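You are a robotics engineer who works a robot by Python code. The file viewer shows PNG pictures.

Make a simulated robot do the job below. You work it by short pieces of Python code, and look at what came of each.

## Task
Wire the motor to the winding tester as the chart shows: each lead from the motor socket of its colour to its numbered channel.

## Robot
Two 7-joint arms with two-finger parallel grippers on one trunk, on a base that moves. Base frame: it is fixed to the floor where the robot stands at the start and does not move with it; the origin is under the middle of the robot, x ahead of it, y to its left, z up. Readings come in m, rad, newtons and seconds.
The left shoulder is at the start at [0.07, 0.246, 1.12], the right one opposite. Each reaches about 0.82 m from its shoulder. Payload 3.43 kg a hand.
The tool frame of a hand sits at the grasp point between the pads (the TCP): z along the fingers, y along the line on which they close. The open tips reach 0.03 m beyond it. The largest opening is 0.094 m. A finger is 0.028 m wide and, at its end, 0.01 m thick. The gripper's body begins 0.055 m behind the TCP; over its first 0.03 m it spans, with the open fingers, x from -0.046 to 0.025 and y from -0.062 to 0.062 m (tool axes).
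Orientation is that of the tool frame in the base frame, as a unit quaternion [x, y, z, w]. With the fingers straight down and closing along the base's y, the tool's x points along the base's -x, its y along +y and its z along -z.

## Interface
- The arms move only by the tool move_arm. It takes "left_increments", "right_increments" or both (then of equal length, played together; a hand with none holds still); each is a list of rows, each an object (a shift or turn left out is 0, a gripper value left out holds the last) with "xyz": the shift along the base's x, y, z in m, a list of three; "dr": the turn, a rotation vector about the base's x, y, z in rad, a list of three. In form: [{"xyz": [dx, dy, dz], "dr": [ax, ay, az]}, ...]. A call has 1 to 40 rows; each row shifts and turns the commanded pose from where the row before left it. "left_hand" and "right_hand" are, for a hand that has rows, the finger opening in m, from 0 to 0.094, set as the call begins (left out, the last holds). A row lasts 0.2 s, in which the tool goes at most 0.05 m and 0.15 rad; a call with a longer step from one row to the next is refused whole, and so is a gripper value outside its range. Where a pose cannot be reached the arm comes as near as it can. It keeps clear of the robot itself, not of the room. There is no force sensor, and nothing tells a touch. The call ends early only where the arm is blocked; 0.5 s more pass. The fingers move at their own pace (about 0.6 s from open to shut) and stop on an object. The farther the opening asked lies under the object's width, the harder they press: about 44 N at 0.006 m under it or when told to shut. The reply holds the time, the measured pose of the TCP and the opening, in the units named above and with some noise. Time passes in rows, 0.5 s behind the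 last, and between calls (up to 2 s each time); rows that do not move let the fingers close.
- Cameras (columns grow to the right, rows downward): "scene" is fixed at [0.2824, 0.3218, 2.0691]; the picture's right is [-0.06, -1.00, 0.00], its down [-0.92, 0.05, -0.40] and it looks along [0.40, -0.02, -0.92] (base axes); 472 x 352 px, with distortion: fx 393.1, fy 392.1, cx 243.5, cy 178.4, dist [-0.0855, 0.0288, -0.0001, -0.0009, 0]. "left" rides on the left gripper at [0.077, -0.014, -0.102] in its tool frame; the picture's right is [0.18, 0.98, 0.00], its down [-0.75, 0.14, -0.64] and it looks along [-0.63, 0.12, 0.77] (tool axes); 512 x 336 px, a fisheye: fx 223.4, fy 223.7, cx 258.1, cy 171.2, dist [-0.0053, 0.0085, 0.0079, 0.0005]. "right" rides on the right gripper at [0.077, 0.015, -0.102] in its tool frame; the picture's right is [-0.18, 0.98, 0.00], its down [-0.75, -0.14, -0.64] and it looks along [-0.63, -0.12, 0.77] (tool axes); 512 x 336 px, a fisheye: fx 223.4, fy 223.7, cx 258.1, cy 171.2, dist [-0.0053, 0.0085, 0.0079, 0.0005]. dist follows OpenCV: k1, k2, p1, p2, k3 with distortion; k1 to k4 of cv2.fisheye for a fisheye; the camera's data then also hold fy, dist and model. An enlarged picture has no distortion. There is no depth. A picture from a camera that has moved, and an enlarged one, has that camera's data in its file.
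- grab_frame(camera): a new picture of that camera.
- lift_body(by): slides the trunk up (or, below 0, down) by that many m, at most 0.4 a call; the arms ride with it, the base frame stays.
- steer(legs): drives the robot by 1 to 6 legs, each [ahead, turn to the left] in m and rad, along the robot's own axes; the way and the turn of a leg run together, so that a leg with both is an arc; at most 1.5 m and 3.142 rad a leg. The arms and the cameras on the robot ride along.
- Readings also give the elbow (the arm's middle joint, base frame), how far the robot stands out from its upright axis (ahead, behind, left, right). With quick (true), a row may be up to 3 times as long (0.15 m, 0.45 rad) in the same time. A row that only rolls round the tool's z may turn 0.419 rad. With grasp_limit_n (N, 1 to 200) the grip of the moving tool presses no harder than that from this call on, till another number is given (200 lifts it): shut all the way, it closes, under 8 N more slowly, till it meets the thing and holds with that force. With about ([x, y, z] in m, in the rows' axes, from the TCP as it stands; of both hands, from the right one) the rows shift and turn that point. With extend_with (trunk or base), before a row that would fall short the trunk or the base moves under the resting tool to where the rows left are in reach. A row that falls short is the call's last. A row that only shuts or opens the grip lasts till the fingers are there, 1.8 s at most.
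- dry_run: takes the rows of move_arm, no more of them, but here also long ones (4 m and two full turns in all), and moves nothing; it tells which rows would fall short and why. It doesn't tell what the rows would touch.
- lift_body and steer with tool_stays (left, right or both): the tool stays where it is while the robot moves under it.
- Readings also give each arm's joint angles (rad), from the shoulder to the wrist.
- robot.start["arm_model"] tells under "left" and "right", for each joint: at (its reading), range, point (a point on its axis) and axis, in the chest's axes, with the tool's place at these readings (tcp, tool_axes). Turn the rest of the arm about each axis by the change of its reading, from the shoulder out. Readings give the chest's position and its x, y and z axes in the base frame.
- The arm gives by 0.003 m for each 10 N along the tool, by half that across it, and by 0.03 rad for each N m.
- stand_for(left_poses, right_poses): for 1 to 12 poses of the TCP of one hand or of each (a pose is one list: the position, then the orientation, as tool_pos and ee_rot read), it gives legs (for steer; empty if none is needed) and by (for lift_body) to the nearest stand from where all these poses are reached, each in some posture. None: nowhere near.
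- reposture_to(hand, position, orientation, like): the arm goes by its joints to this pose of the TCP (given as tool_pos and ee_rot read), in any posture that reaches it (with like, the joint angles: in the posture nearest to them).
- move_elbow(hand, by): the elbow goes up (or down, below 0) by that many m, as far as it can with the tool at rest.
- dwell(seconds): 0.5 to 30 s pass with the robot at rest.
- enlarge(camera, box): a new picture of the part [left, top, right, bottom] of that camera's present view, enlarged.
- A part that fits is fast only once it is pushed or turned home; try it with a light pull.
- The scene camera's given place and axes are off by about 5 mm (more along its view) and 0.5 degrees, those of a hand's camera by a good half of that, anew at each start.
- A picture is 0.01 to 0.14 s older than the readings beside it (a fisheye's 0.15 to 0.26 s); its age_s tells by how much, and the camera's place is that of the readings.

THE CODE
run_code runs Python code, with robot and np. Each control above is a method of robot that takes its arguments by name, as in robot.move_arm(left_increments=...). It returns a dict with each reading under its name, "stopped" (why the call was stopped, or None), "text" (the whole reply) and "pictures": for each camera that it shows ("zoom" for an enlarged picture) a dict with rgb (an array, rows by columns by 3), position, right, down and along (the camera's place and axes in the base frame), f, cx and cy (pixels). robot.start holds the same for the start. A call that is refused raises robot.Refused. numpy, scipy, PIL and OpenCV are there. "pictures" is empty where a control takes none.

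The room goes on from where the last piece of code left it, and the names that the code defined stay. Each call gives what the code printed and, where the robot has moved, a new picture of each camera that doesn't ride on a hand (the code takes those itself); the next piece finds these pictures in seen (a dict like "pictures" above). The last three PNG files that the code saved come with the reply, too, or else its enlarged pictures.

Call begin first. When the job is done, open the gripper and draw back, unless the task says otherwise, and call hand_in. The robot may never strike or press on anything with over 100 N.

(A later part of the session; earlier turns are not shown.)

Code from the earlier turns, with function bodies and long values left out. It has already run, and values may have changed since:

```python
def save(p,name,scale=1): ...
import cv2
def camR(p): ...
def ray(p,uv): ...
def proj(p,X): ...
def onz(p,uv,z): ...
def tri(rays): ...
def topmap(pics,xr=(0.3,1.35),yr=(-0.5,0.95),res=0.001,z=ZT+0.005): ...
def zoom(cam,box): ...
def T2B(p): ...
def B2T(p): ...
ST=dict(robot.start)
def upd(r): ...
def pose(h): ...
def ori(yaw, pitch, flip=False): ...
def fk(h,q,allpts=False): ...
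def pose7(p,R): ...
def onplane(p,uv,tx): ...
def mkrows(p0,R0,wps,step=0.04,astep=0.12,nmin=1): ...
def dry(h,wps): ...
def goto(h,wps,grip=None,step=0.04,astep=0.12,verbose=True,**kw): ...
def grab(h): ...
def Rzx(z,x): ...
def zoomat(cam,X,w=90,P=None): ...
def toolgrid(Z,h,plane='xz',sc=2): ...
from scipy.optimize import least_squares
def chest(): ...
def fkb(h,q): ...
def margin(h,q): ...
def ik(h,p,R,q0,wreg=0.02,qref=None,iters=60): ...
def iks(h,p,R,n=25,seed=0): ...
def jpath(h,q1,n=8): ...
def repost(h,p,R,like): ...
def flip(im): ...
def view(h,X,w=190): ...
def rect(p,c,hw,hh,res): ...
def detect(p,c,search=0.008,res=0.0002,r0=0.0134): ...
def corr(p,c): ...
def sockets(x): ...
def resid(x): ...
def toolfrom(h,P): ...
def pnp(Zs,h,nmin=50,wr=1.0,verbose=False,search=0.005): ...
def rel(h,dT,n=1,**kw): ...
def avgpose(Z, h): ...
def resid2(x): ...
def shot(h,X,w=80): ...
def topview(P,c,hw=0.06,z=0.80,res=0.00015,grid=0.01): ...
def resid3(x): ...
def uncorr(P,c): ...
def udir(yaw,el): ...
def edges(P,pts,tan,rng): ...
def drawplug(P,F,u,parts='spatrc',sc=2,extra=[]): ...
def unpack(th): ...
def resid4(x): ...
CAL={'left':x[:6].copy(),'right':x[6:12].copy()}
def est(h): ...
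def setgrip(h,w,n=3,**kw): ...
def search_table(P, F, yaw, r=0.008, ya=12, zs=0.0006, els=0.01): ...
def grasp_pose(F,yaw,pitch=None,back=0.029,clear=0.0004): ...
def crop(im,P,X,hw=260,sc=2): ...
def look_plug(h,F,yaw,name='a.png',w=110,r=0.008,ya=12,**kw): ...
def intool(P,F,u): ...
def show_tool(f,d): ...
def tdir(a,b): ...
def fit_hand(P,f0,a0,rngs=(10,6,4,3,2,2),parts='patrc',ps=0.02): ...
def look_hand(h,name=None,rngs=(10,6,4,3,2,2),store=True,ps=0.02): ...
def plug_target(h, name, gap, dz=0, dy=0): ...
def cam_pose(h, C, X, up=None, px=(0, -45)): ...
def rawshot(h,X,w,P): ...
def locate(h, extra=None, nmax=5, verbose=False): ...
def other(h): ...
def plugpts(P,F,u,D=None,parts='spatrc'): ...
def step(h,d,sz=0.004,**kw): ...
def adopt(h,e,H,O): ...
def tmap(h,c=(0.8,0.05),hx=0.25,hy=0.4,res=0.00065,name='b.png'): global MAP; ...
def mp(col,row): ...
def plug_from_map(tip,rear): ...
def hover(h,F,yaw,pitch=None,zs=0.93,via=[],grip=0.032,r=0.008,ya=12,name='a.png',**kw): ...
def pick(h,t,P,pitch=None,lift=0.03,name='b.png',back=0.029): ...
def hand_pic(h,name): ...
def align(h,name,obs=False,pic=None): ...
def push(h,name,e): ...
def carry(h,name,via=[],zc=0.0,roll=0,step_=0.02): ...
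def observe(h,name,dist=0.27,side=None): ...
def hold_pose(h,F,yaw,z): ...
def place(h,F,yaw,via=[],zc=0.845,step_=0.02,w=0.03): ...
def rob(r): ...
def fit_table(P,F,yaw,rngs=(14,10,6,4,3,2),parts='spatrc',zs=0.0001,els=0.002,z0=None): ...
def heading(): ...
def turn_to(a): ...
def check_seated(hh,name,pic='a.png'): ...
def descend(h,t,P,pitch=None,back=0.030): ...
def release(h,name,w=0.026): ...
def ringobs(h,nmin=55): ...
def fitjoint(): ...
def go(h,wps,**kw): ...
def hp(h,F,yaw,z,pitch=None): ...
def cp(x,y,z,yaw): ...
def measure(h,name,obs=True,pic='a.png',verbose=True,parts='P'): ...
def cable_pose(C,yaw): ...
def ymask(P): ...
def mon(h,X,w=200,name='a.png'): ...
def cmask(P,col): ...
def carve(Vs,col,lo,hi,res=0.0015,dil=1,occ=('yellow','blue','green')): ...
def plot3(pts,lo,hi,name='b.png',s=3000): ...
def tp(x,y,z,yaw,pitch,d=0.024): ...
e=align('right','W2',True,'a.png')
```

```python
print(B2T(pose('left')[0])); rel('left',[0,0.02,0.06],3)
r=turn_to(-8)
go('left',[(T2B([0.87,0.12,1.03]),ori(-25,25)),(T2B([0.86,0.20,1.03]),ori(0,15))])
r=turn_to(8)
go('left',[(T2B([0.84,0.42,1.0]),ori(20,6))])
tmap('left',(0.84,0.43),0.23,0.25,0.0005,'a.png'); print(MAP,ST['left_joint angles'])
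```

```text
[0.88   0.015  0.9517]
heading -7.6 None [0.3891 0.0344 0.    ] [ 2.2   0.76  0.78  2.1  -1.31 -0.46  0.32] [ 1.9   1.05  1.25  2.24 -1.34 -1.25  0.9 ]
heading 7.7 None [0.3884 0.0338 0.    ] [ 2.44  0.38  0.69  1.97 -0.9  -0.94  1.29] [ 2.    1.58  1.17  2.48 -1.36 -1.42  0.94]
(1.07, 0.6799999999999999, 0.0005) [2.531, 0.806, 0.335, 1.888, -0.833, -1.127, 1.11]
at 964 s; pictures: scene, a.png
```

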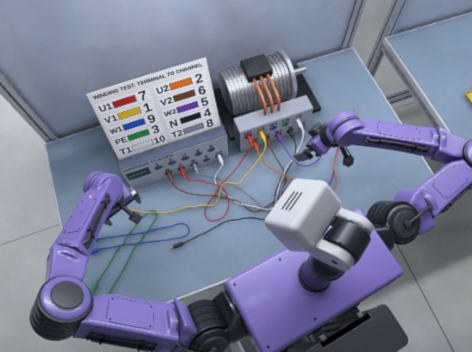

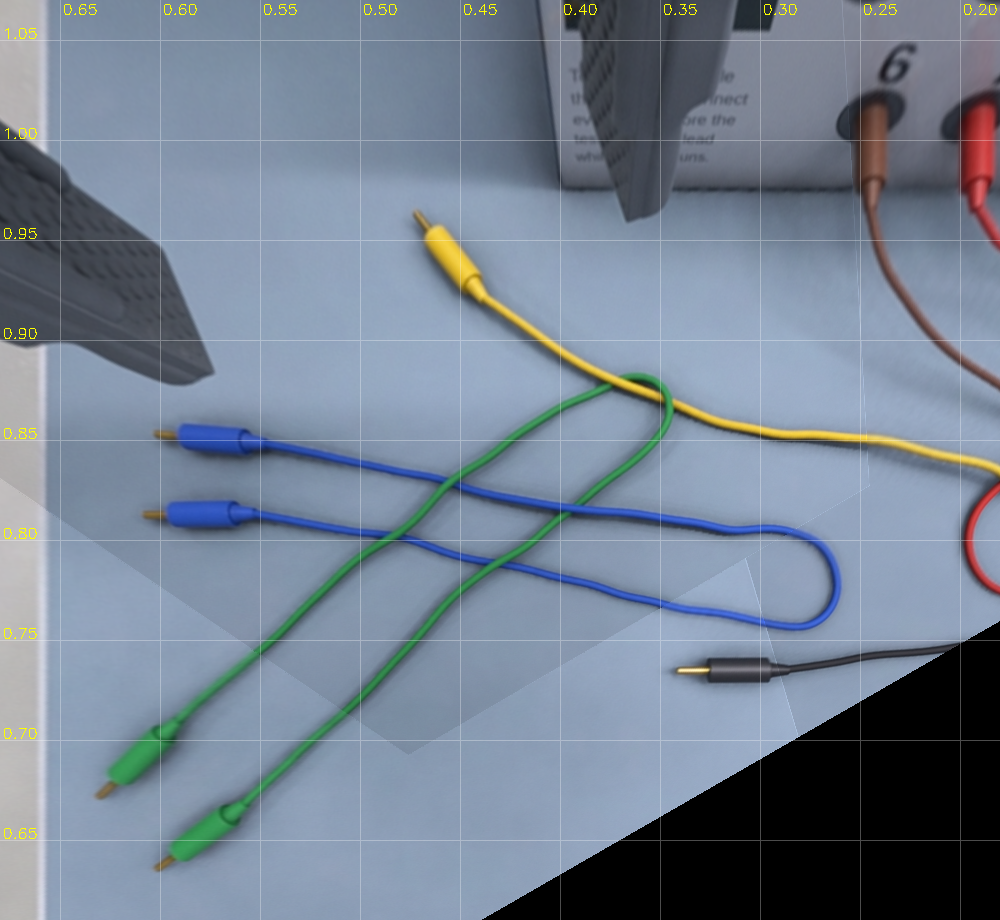

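```python
C=mp(790,435); print(C)
go('left',[cp(C[0],C[1],0.92,70),cp(C[0],C[1],0.845,86)],grip=0.03)
P=shot('left',T2B([C[0],C[1],0.802]),200); im=P['rgb'].copy()
uv=proj(P,T2B([C[0],C[1],0.802])); cv2.circle(im,tuple(int(v) for v in uv),6,(255,0,0),2); save(im[::-1,::-1],'a.png',1.5)
print(ST['left_joint angles'])
po,R=cam_pose('right',T2B([0.74,-0.10,1.05]),T2B([0.85,0.35,0.88]),px=(0,-60)); go('right',[(po,R)]); print(ST['right_joint angles'])
mon('right',[0.86,0.35,0.84],130,'b.png')
```

```text
[0.8525 0.285 ]
[2.19, 0.103, 0.293, 1.759, -0.588, -0.689, 2.309]
[1.874, 1.127, 1.183, 2.414, -1.342, -0.696, 0.152]
at 970 s; pictures: scene, a.png, b.png
```

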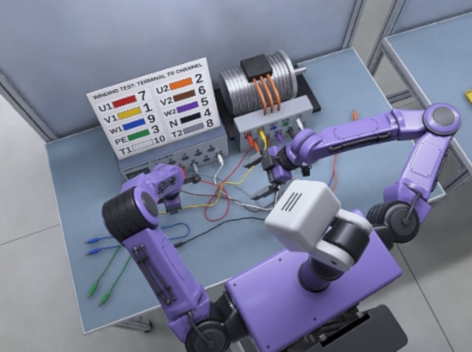

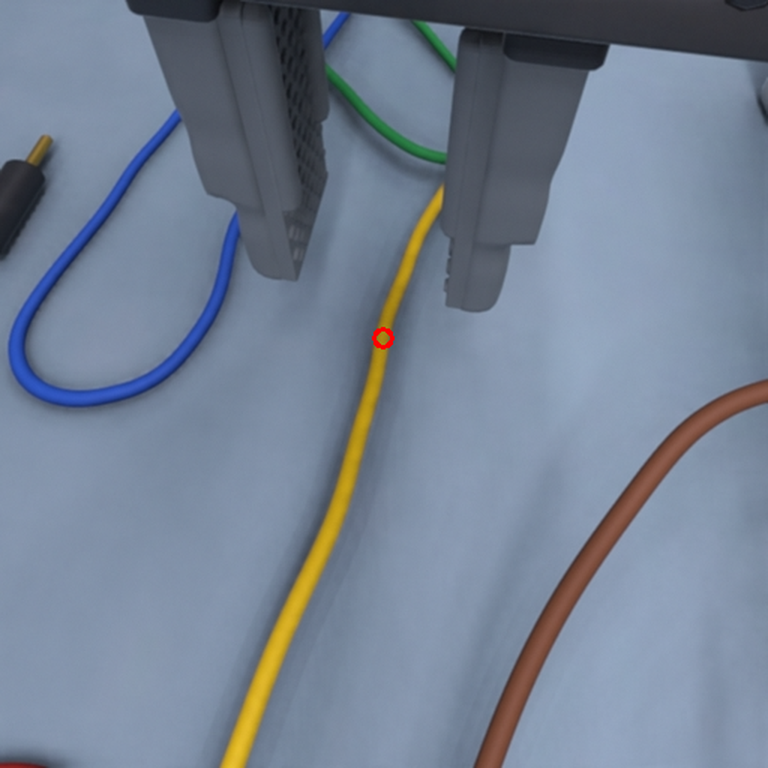

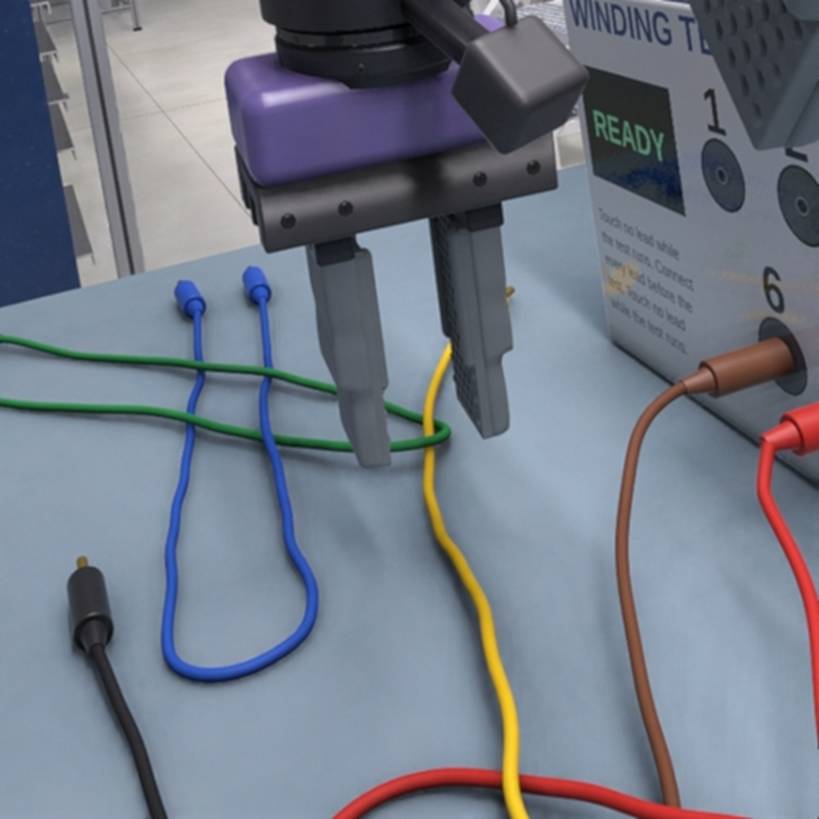

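```python
go('left',[cp(C[0],C[1],0.8015,86)],step=0.012)
print(setgrip('left',0,n=7,grasp_limit_n=15))
go('left',[cp(0.85,0.27,0.87,86),cp(0.84,0.27,0.93,86)],step=0.012)
mon('right',[0.86,0.36,0.86],130,'a.png')
go('left',[cp(0.83,0.28,0.99,86)],step=0.012)
mon('right',[0.85,0.36,0.88],130,'b.png'); print(ST['left_joint angles'])
```

```text
0.0035
[2.599, 0.213, 0.374, 1.925, -0.36, -1.016, 2.311]
at 981 s; pictures: scene, a.png, b.png
```

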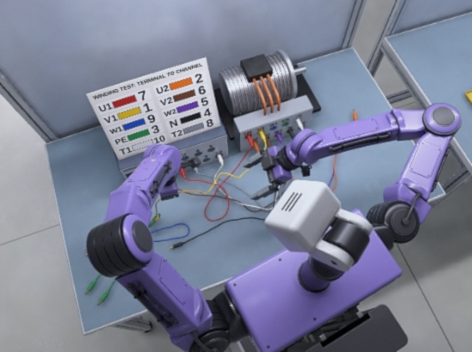

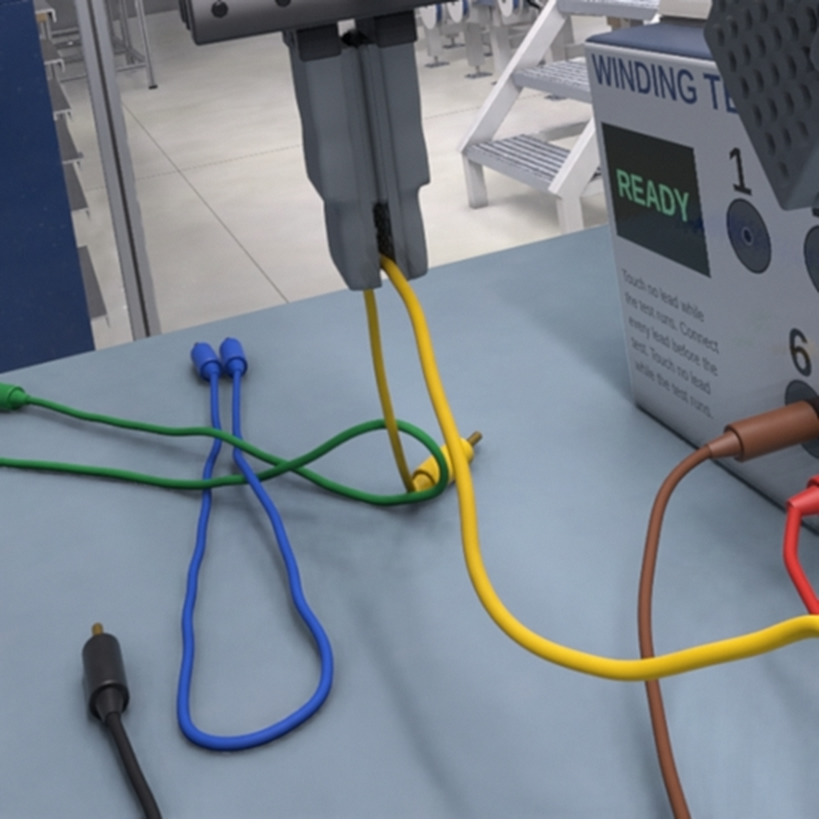

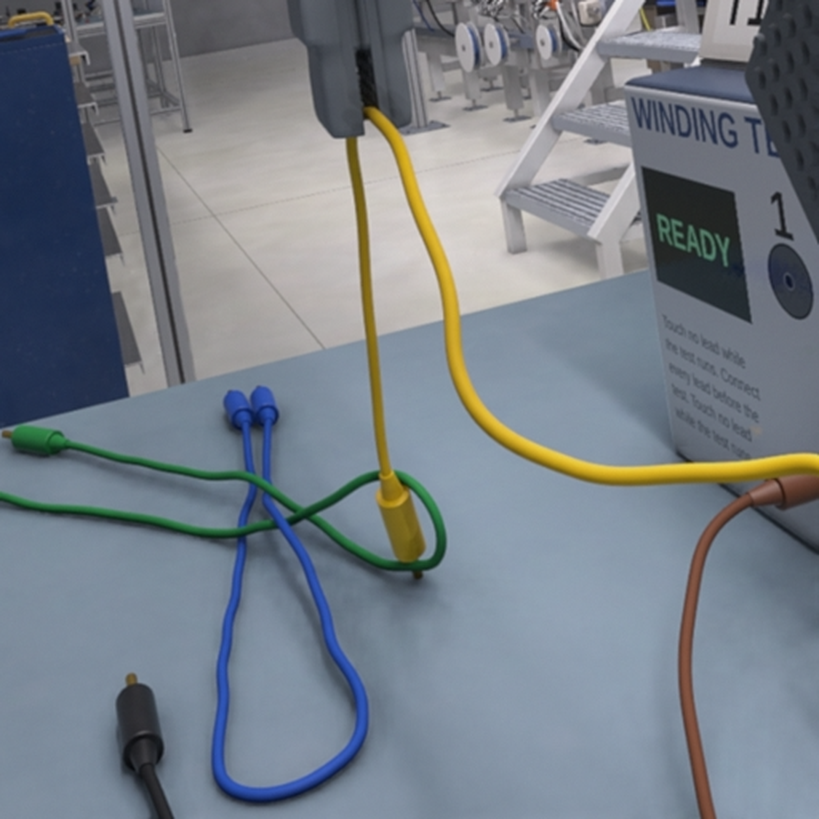

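```python
go('left',[cp(0.83,0.28,1.04,86)],step=0.012); upd(robot.dwell(seconds=1))
mon('right',[0.85,0.36,0.88],130,'b.png'); print(ST['left_joint angles'])
```

```text
[2.705, 0.26, 0.401, 1.929, -0.298, -1.15, 2.334]
at 985 s; pictures: scene, b.png
```

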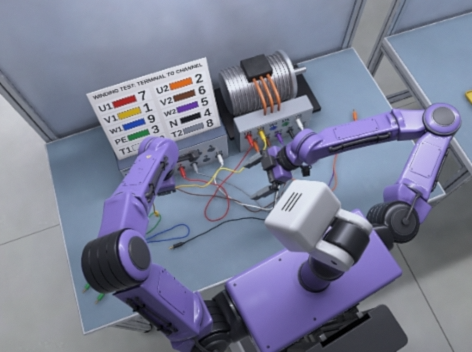

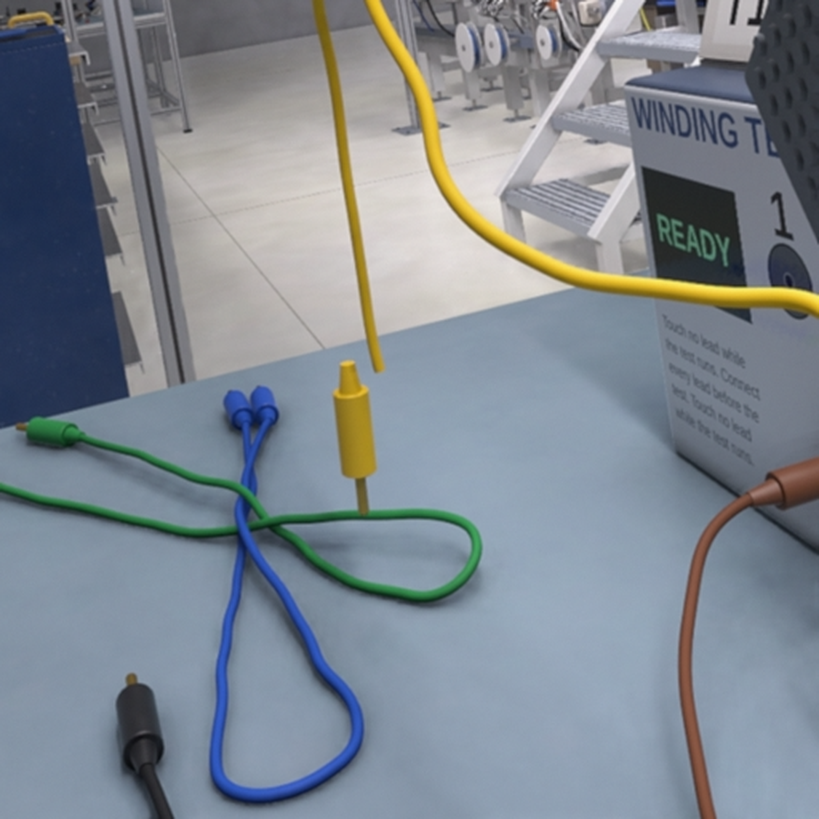

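```python
upd(robot.dwell(seconds=4))
Pr=mon('right',[0.85,0.34,0.88],130,'a.png')
Pl=grab('left'); save(Pl['rgb'][::-1,::-1],'b.png',2)
```

```text
at 993 s; pictures: scene, a.png, b.png
```

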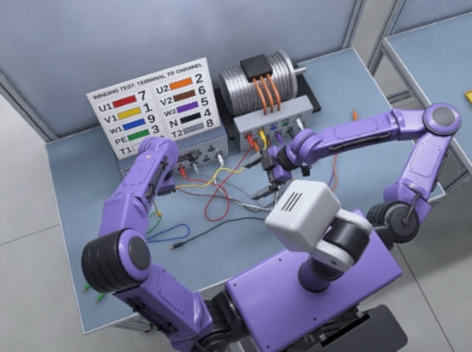

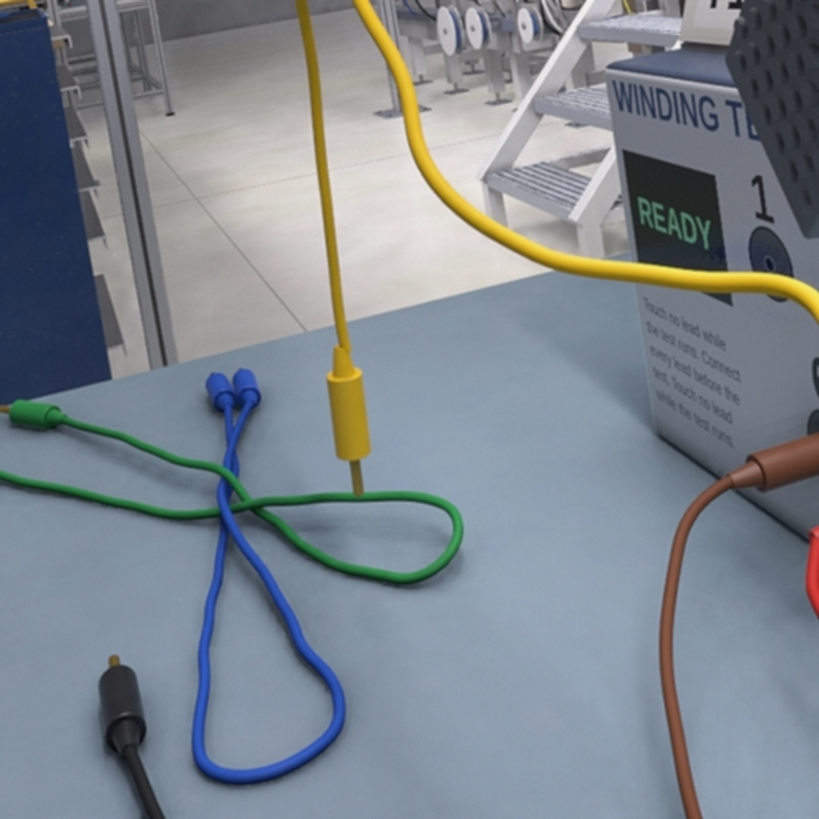

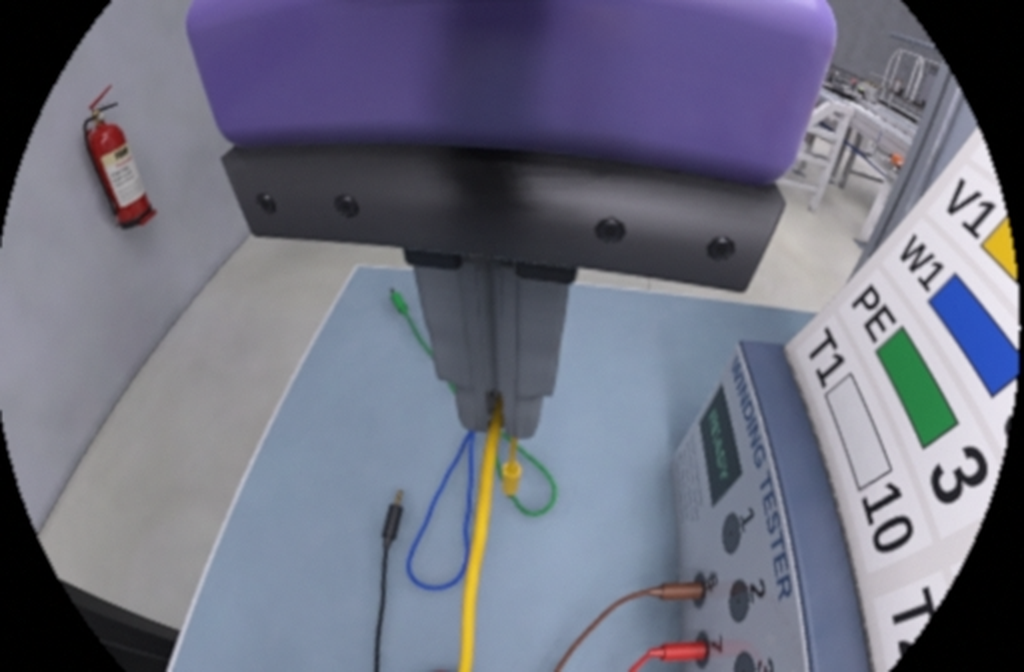

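```python
def tri(obs,X0):
    s=least_squares(lambda X:np.concatenate([proj(P,T2B(X))-np.array(uv) for P,uv in obs]),X0); return s.x,np.abs(s.fun).max()
tip,err=tri([(Pr,(511-358/1.6,511-492/1.6)),(corr(Pl,CAL['left']),(511-512/2,335-497/2))],[0.83,0.33,0.85]); print(tip,err)
h0=np.array([0.83,0.28,1.04]); off=tip-h0; print(off)
tgt=np.array([0.868,0.305])
hx=tgt-off[:2]; print(hx)
go('left',[cp(hx[0],hx[1],1.04,88)],step=0.008); upd(robot.dwell(seconds=2))
zt=0.801-off[2]
go('left',[cp(hx[0],hx[1],zt+0.008,88)],step=0.008)
mon('right',[0.86,0.30,0.85],130,'a.png')
```

```text
[0.8284 0.3347 0.8429] 4.066513600633527
[-0.0016  0.0547 -0.1971]
[0.8696 0.2503]
at 1004 s; pictures: scene, a.png
```

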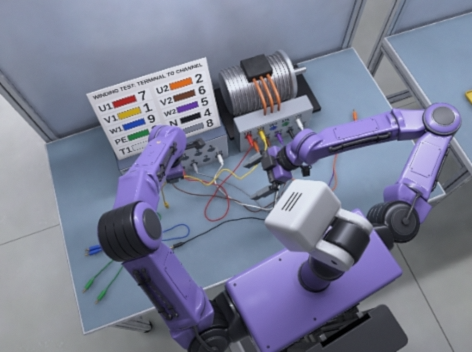

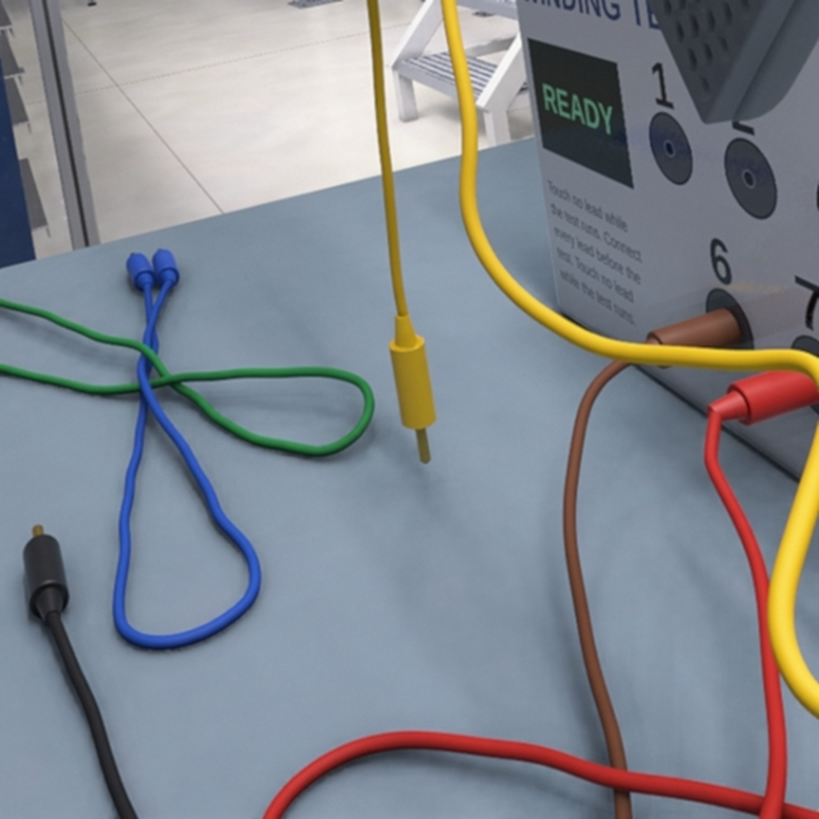

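```python
rel('right',[0,-0.14,0.02],5)
go('left',[cp(0.868,0.247,zt-0.004,88),cp(0.864,0.21,zt-0.025,88),cp(0.86,0.17,zt-0.065,88),cp(0.855,0.135,0.87,88)],step=0.008)
save(grab('left')['rgb'][::-1,::-1],'b.png',2)
mon('right',[0.86,0.20,0.83],130,'a.png')
```

```text
at 1015 s; pictures: scene, b.png, a.png
```

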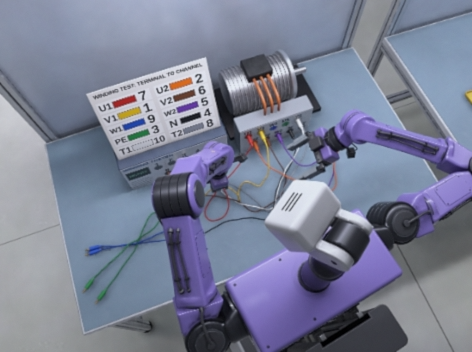

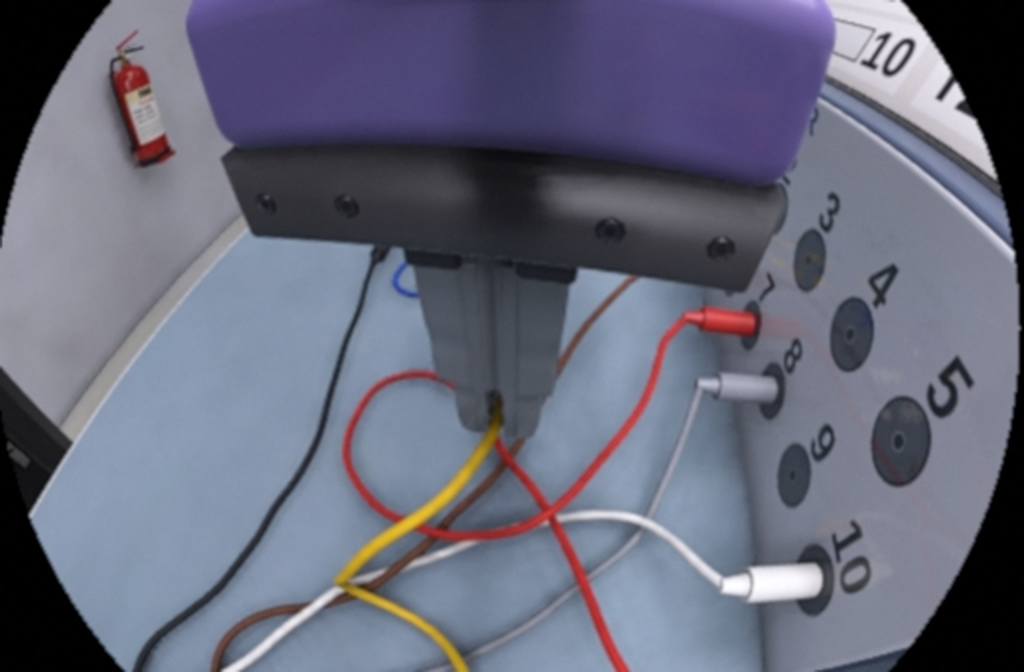

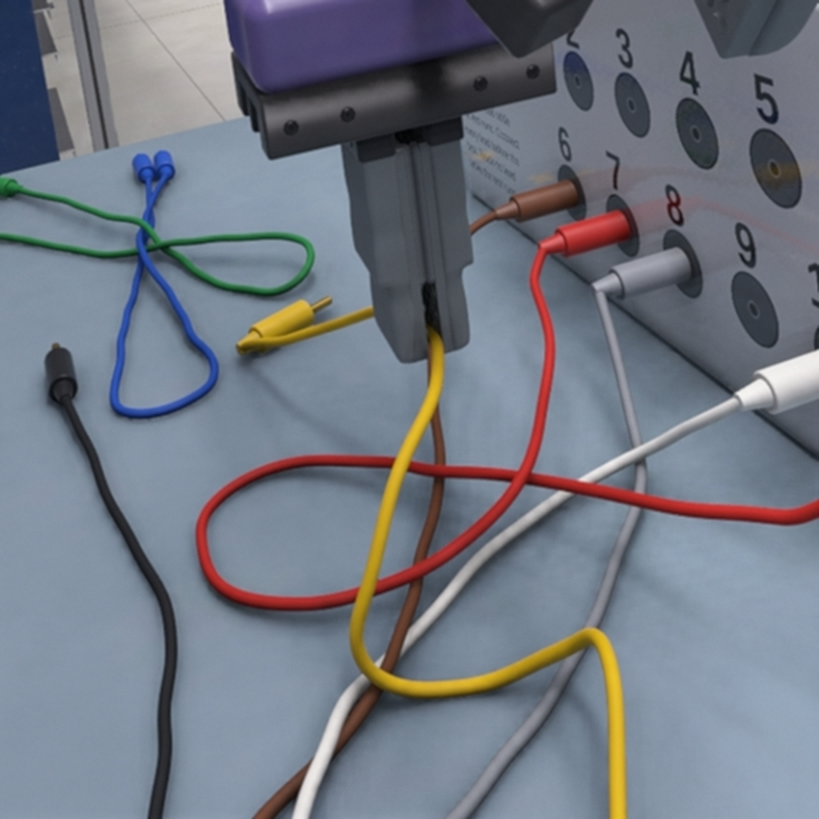

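```python
go('left',[cp(0.853,0.125,0.838,88)],step=0.008)
setgrip('left',0.028,n=4,grasp_limit_n=200)
go('left',[cp(0.853,0.125,0.92,88),(T2B([0.84,0.30,1.0]),ori(40,6)),(T2B([0.82,0.42,1.0]),ori(30,6))])
setgrip('left',0.094)
tmap('left',(0.82,0.40),0.23,0.28,0.0005,'a.png'); print(MAP,ST['left_joint angles'])
```

```text
(1.05, 0.68, 0.0005) [2.63, 0.794, 0.241, 1.972, -0.838, -1.098, 1.285]
at 1024 s; pictures: scene, a.png
```

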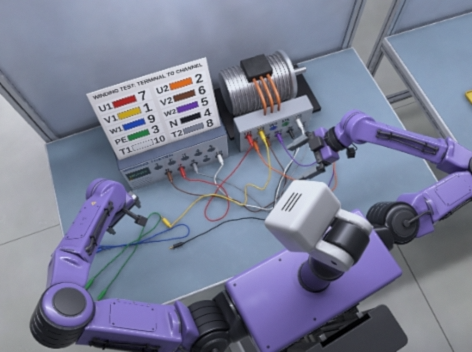

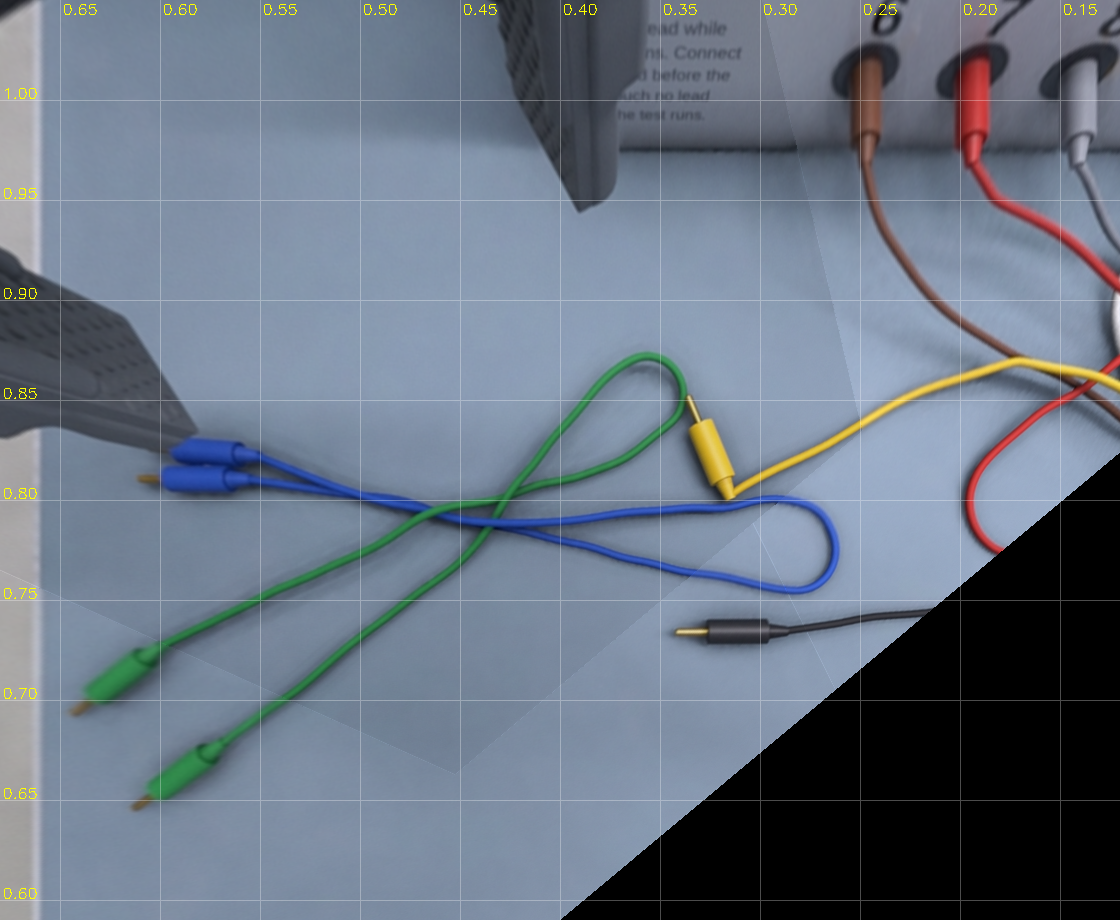

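```python
F,yaw=plug_from_map((688,395),(722,478)); print(F,yaw)
t,q,P=hover('left',F,yaw,zs=0.92,grip=0.024); print(ST['left_joint angles'])
```

```text
[0.8377 0.3299] 22.275897848258932
plug [0.8363 0.329  0.8065] yaw 22.8 el 0.0 inl 0.97
[2.218, 0.449, 0.321, 2.131, -1.88, -0.688, 2.199]
at 1026 s; pictures: scene, a.png
```

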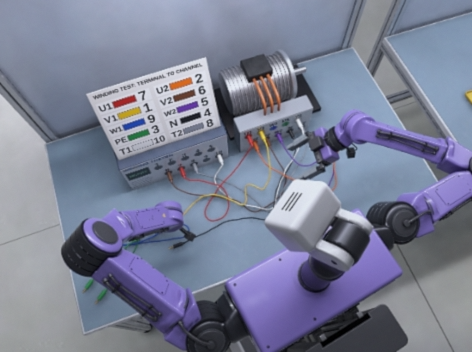

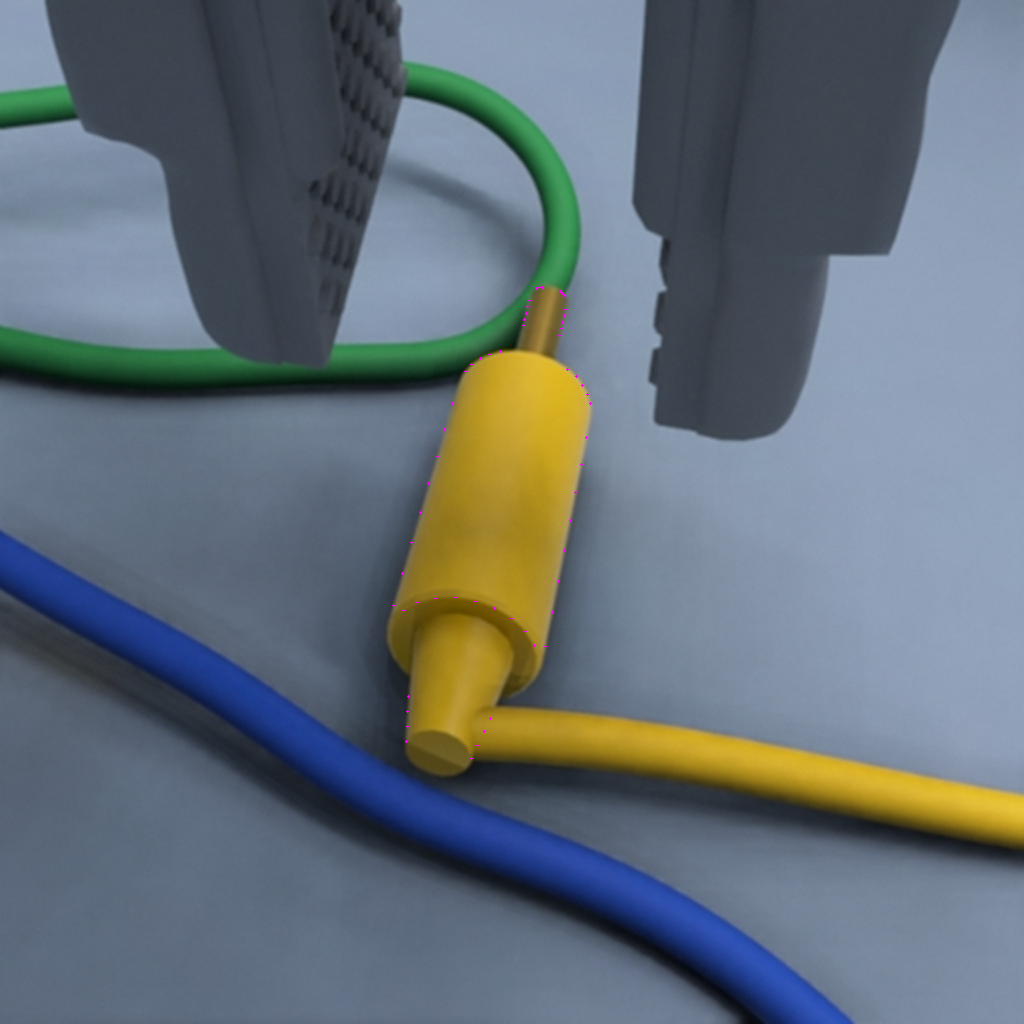

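```python
pick('left',t,P,lift=0.006,name=None)
rel('left',[-0.008,-0.004,0.012],2); rel('left',[0,0,0.04],3)
carry('left','1',zc=0.93)
observe('right','1')
e=align('left','1',True,'a.png'); save(grab('left')['rgb'][::-1,::-1],'b.png',2)
```

```text
plug [0.8374 0.3297 0.8065] yaw 22.8 el 0.0 inl 0.93
last step [ 0.6086  1.7481 -1.6598]
plug [0.8383 0.3302 0.8066] yaw 22.8 el 0.1 inl 0.95
before closing F_tool(mm) [-16.5   0.2  36.5] pitch 20.9 yaw -0.1 tip clearance 1.6
grip 0.011 0.011
   observer: tip-socket mm [-21.7   1.3  -0.9] yaw,el [ 0.1 -0.3] inl 0.95 score 0.127
own [-21.6   1.3  -1. ] observer [-21.7   1.3  -0.9]
start [-21.7   1.3  -0.9] rings 5
 aligned [-3.4 -0.3  0.4] rings 5
   observer: tip-socket mm [-3.6 -0.3  0.6] yaw,el [0.1 0.4] inl 1.00 score 0.128
own [-3.4 -0.3  0.4] observer [-3.6 -0.3  0.6]
at 1042 s; pictures: scene, a.png, b.png
```

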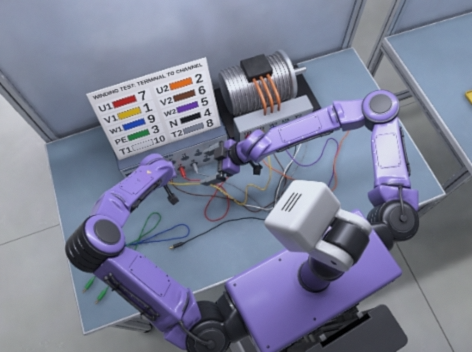

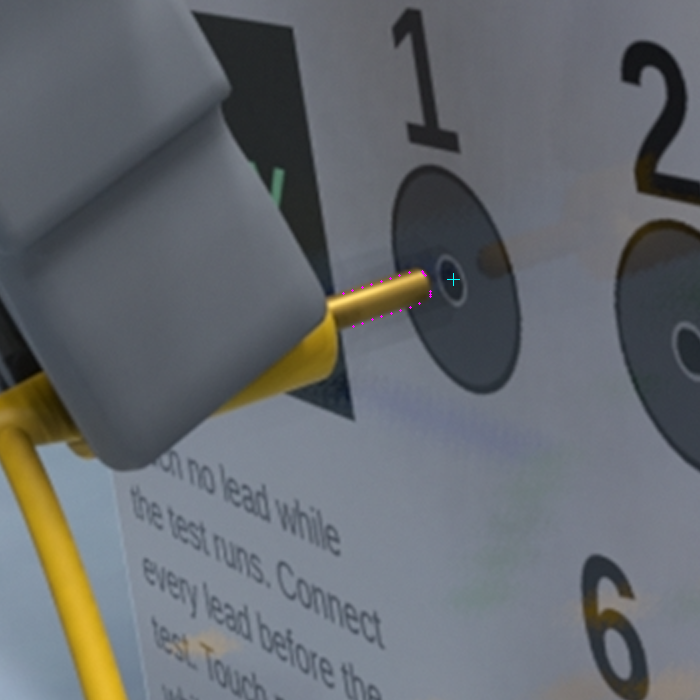

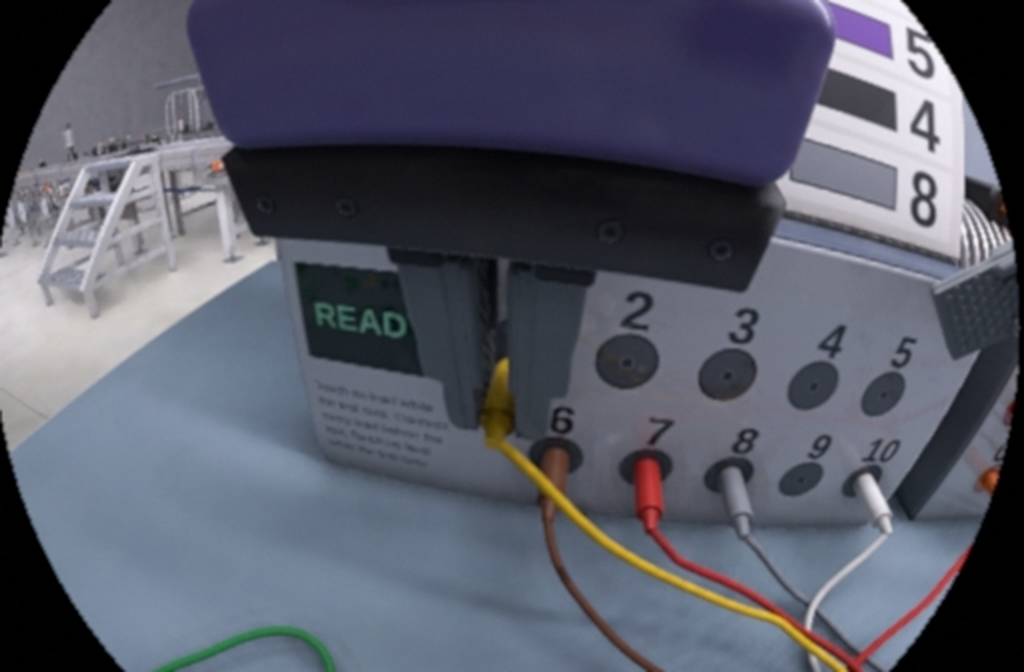

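```python
push('left','1',e); release('left','1'); check_seated('right','1','c.png')
go('left',[(T2B([0.86,0.32,1.0]),pose('left')[1]),(T2B([0.80,0.46,0.98]),ori(70,6))],grip=0.094)
tmap('left',(0.77,0.47),0.17,0.23,0.0004,'a.png'); print(MAP,ST['left_joint angles'])
```

```text
depths [np.float64(4.3), np.float64(8.1), np.float64(10.9), np.float64(11.8), np.float64(15.5), np.float64(16.5), np.float64(16.5)] lag 6.6 lat [ 0.2 -0.4]
eased [16.6  0.2 -0.4]
1 seated (left): gap -0.0 mm angles [0.  0.6] inl 1.00
1 seated (right): gap -0.1 mm angles [-0.1  0.5] inl 0.94
(0.9400000000000001, 0.7, 0.0004) [2.66, 0.674, 0.052, 1.955, -0.761, -0.983, 1.817]
at 1060 s; pictures: scene, c.png, a.png
```

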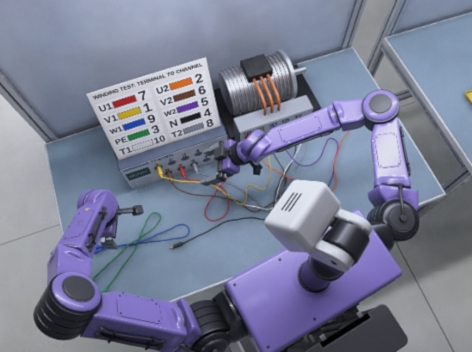

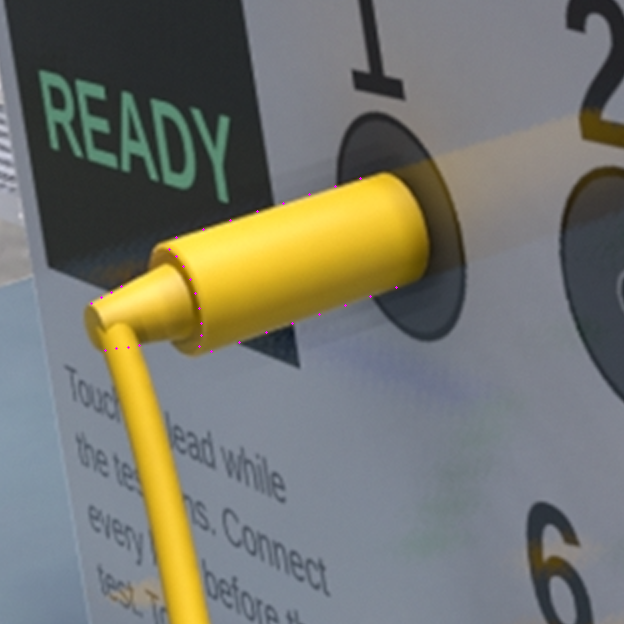

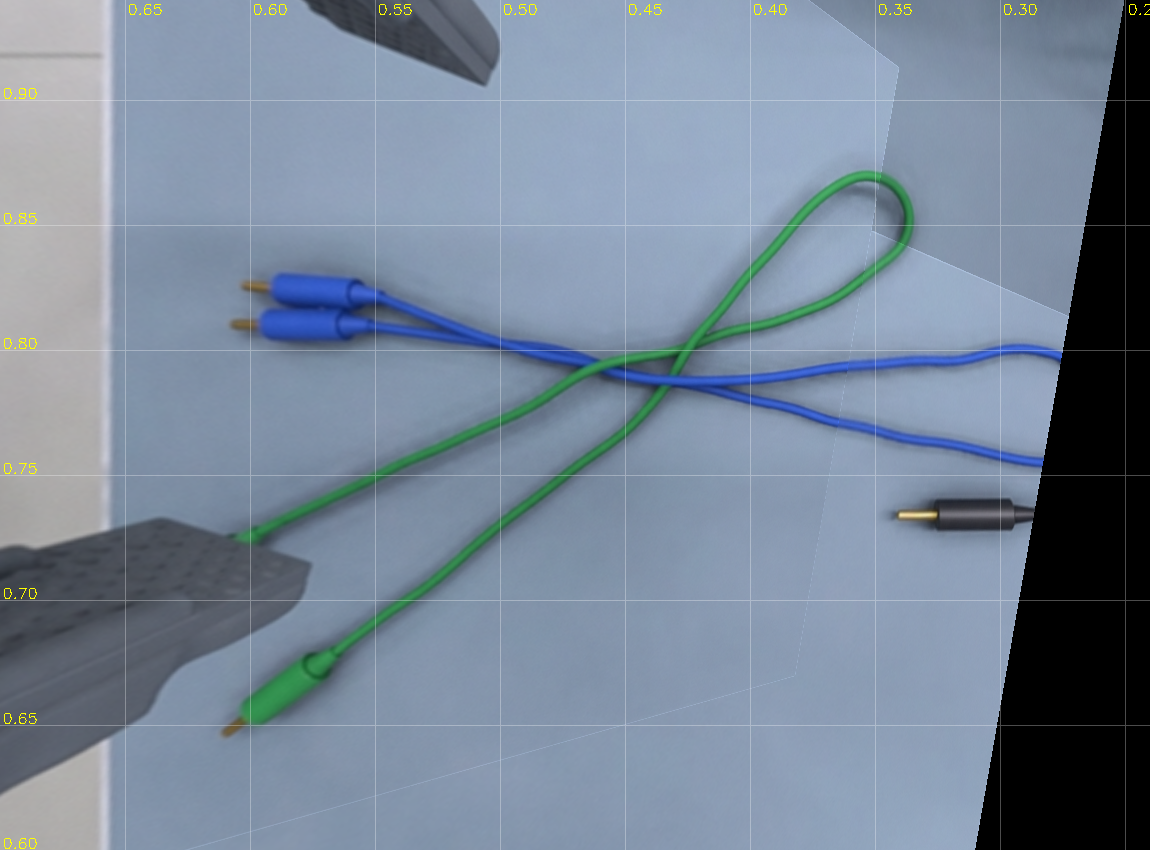

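```python
MAP=(1.05,0.68,0.0005); F,yaw=plug_from_map((73,713),(152,657)); print(F,yaw)
p,R=grasp_pose(F,yaw); print(dry('left',[(np.r_[p[:2],0.92],R),(p,R)])[:400]); qs=iks('left',p,R,14)
```

```text
[0.7028 0.6304] 125.33133133891641
every row is in reach
[ 1.61  1.4   1.03  1.69  0.77  1.6  -1.16] m 0.82 elbowT [0.4647 0.5738 1.1738]
[ 0.71  1.41  2.02  1.69  0.58  1.76 -1.28] m 0.54 elbowT [0.4477 0.5719 1.139 ]
[ 2.21  0.61 -0.21  1.69 -0.87 -0.73  2.56] m 0.44 elbowT [0.6075 0.4823 1.3027]
[ 1.93  0.01 -0.65  1.69  0.69 -0.53  1.39] m 0.41 elbowT [0.7017 0.342  1.2659]
[ 1.82 -0.12 -0.78  1.69 -2.41  0.65 -2.28] m 0.28 elbowT [0.7129 0.31   1.2382]
at 1060 s; pictures: scene
```

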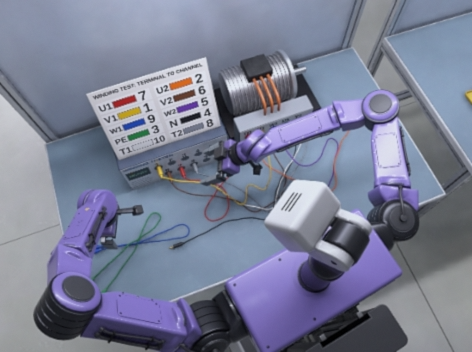

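```python
t,q,P=hover('left',F,yaw,zs=0.92); print(ST['left_joint angles'])
```

```text
plug [0.7035 0.6296 0.8065] yaw 127.7 el 0.0 inl 1.00
[2.3, 0.546, -0.269, 1.737, -0.764, -0.737, 2.494]
at 1063 s; pictures: scene, a.png
```

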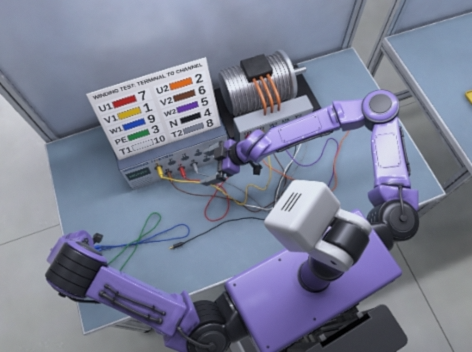

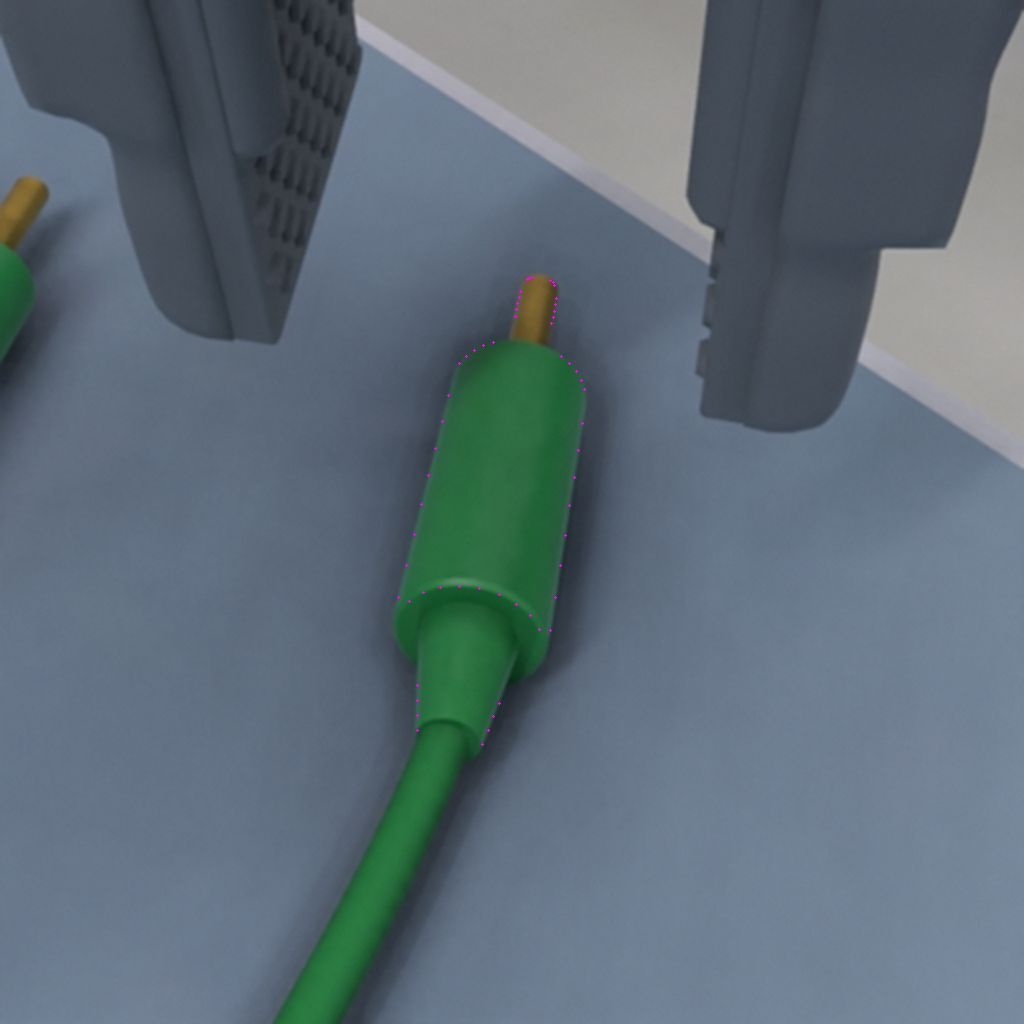

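```python
pick('left',t,P,lift=0.04,name=None)
go('left',[hp('left',(0.76,0.635),105,0.87),hp('left',(0.86,0.615),70,0.89)],step=0.018,astep=0.1)
mon('right',[0.80,0.45,0.83],120,'a.png')
go('left',[hp('left',(0.92,0.54),35,0.94),hp('left',(0.90,0.42),10,0.99)],step=0.018,astep=0.1)
mon('right',[0.80,0.45,0.85],120,'b.png'); print(ST['left_joint angles'])
```

```text
plug [0.7033 0.6293 0.8065] yaw 127.7 el 0.0 inl 0.98
last step [ 0.9828 -0.0092 -1.5321]
plug [0.705  0.6293 0.8065] yaw 127.7 el 0.0 inl 1.00
before closing F_tool(mm) [-16.1  -0.2  35. ] pitch 20.8 yaw 0.2 tip clearance 0.5
grip 0.0114 0.0114
[2.623, 0.796, 0.278, 1.969, -1.107, -0.86, 1.019]
at 1076 s; pictures: scene, a.png, b.png
```

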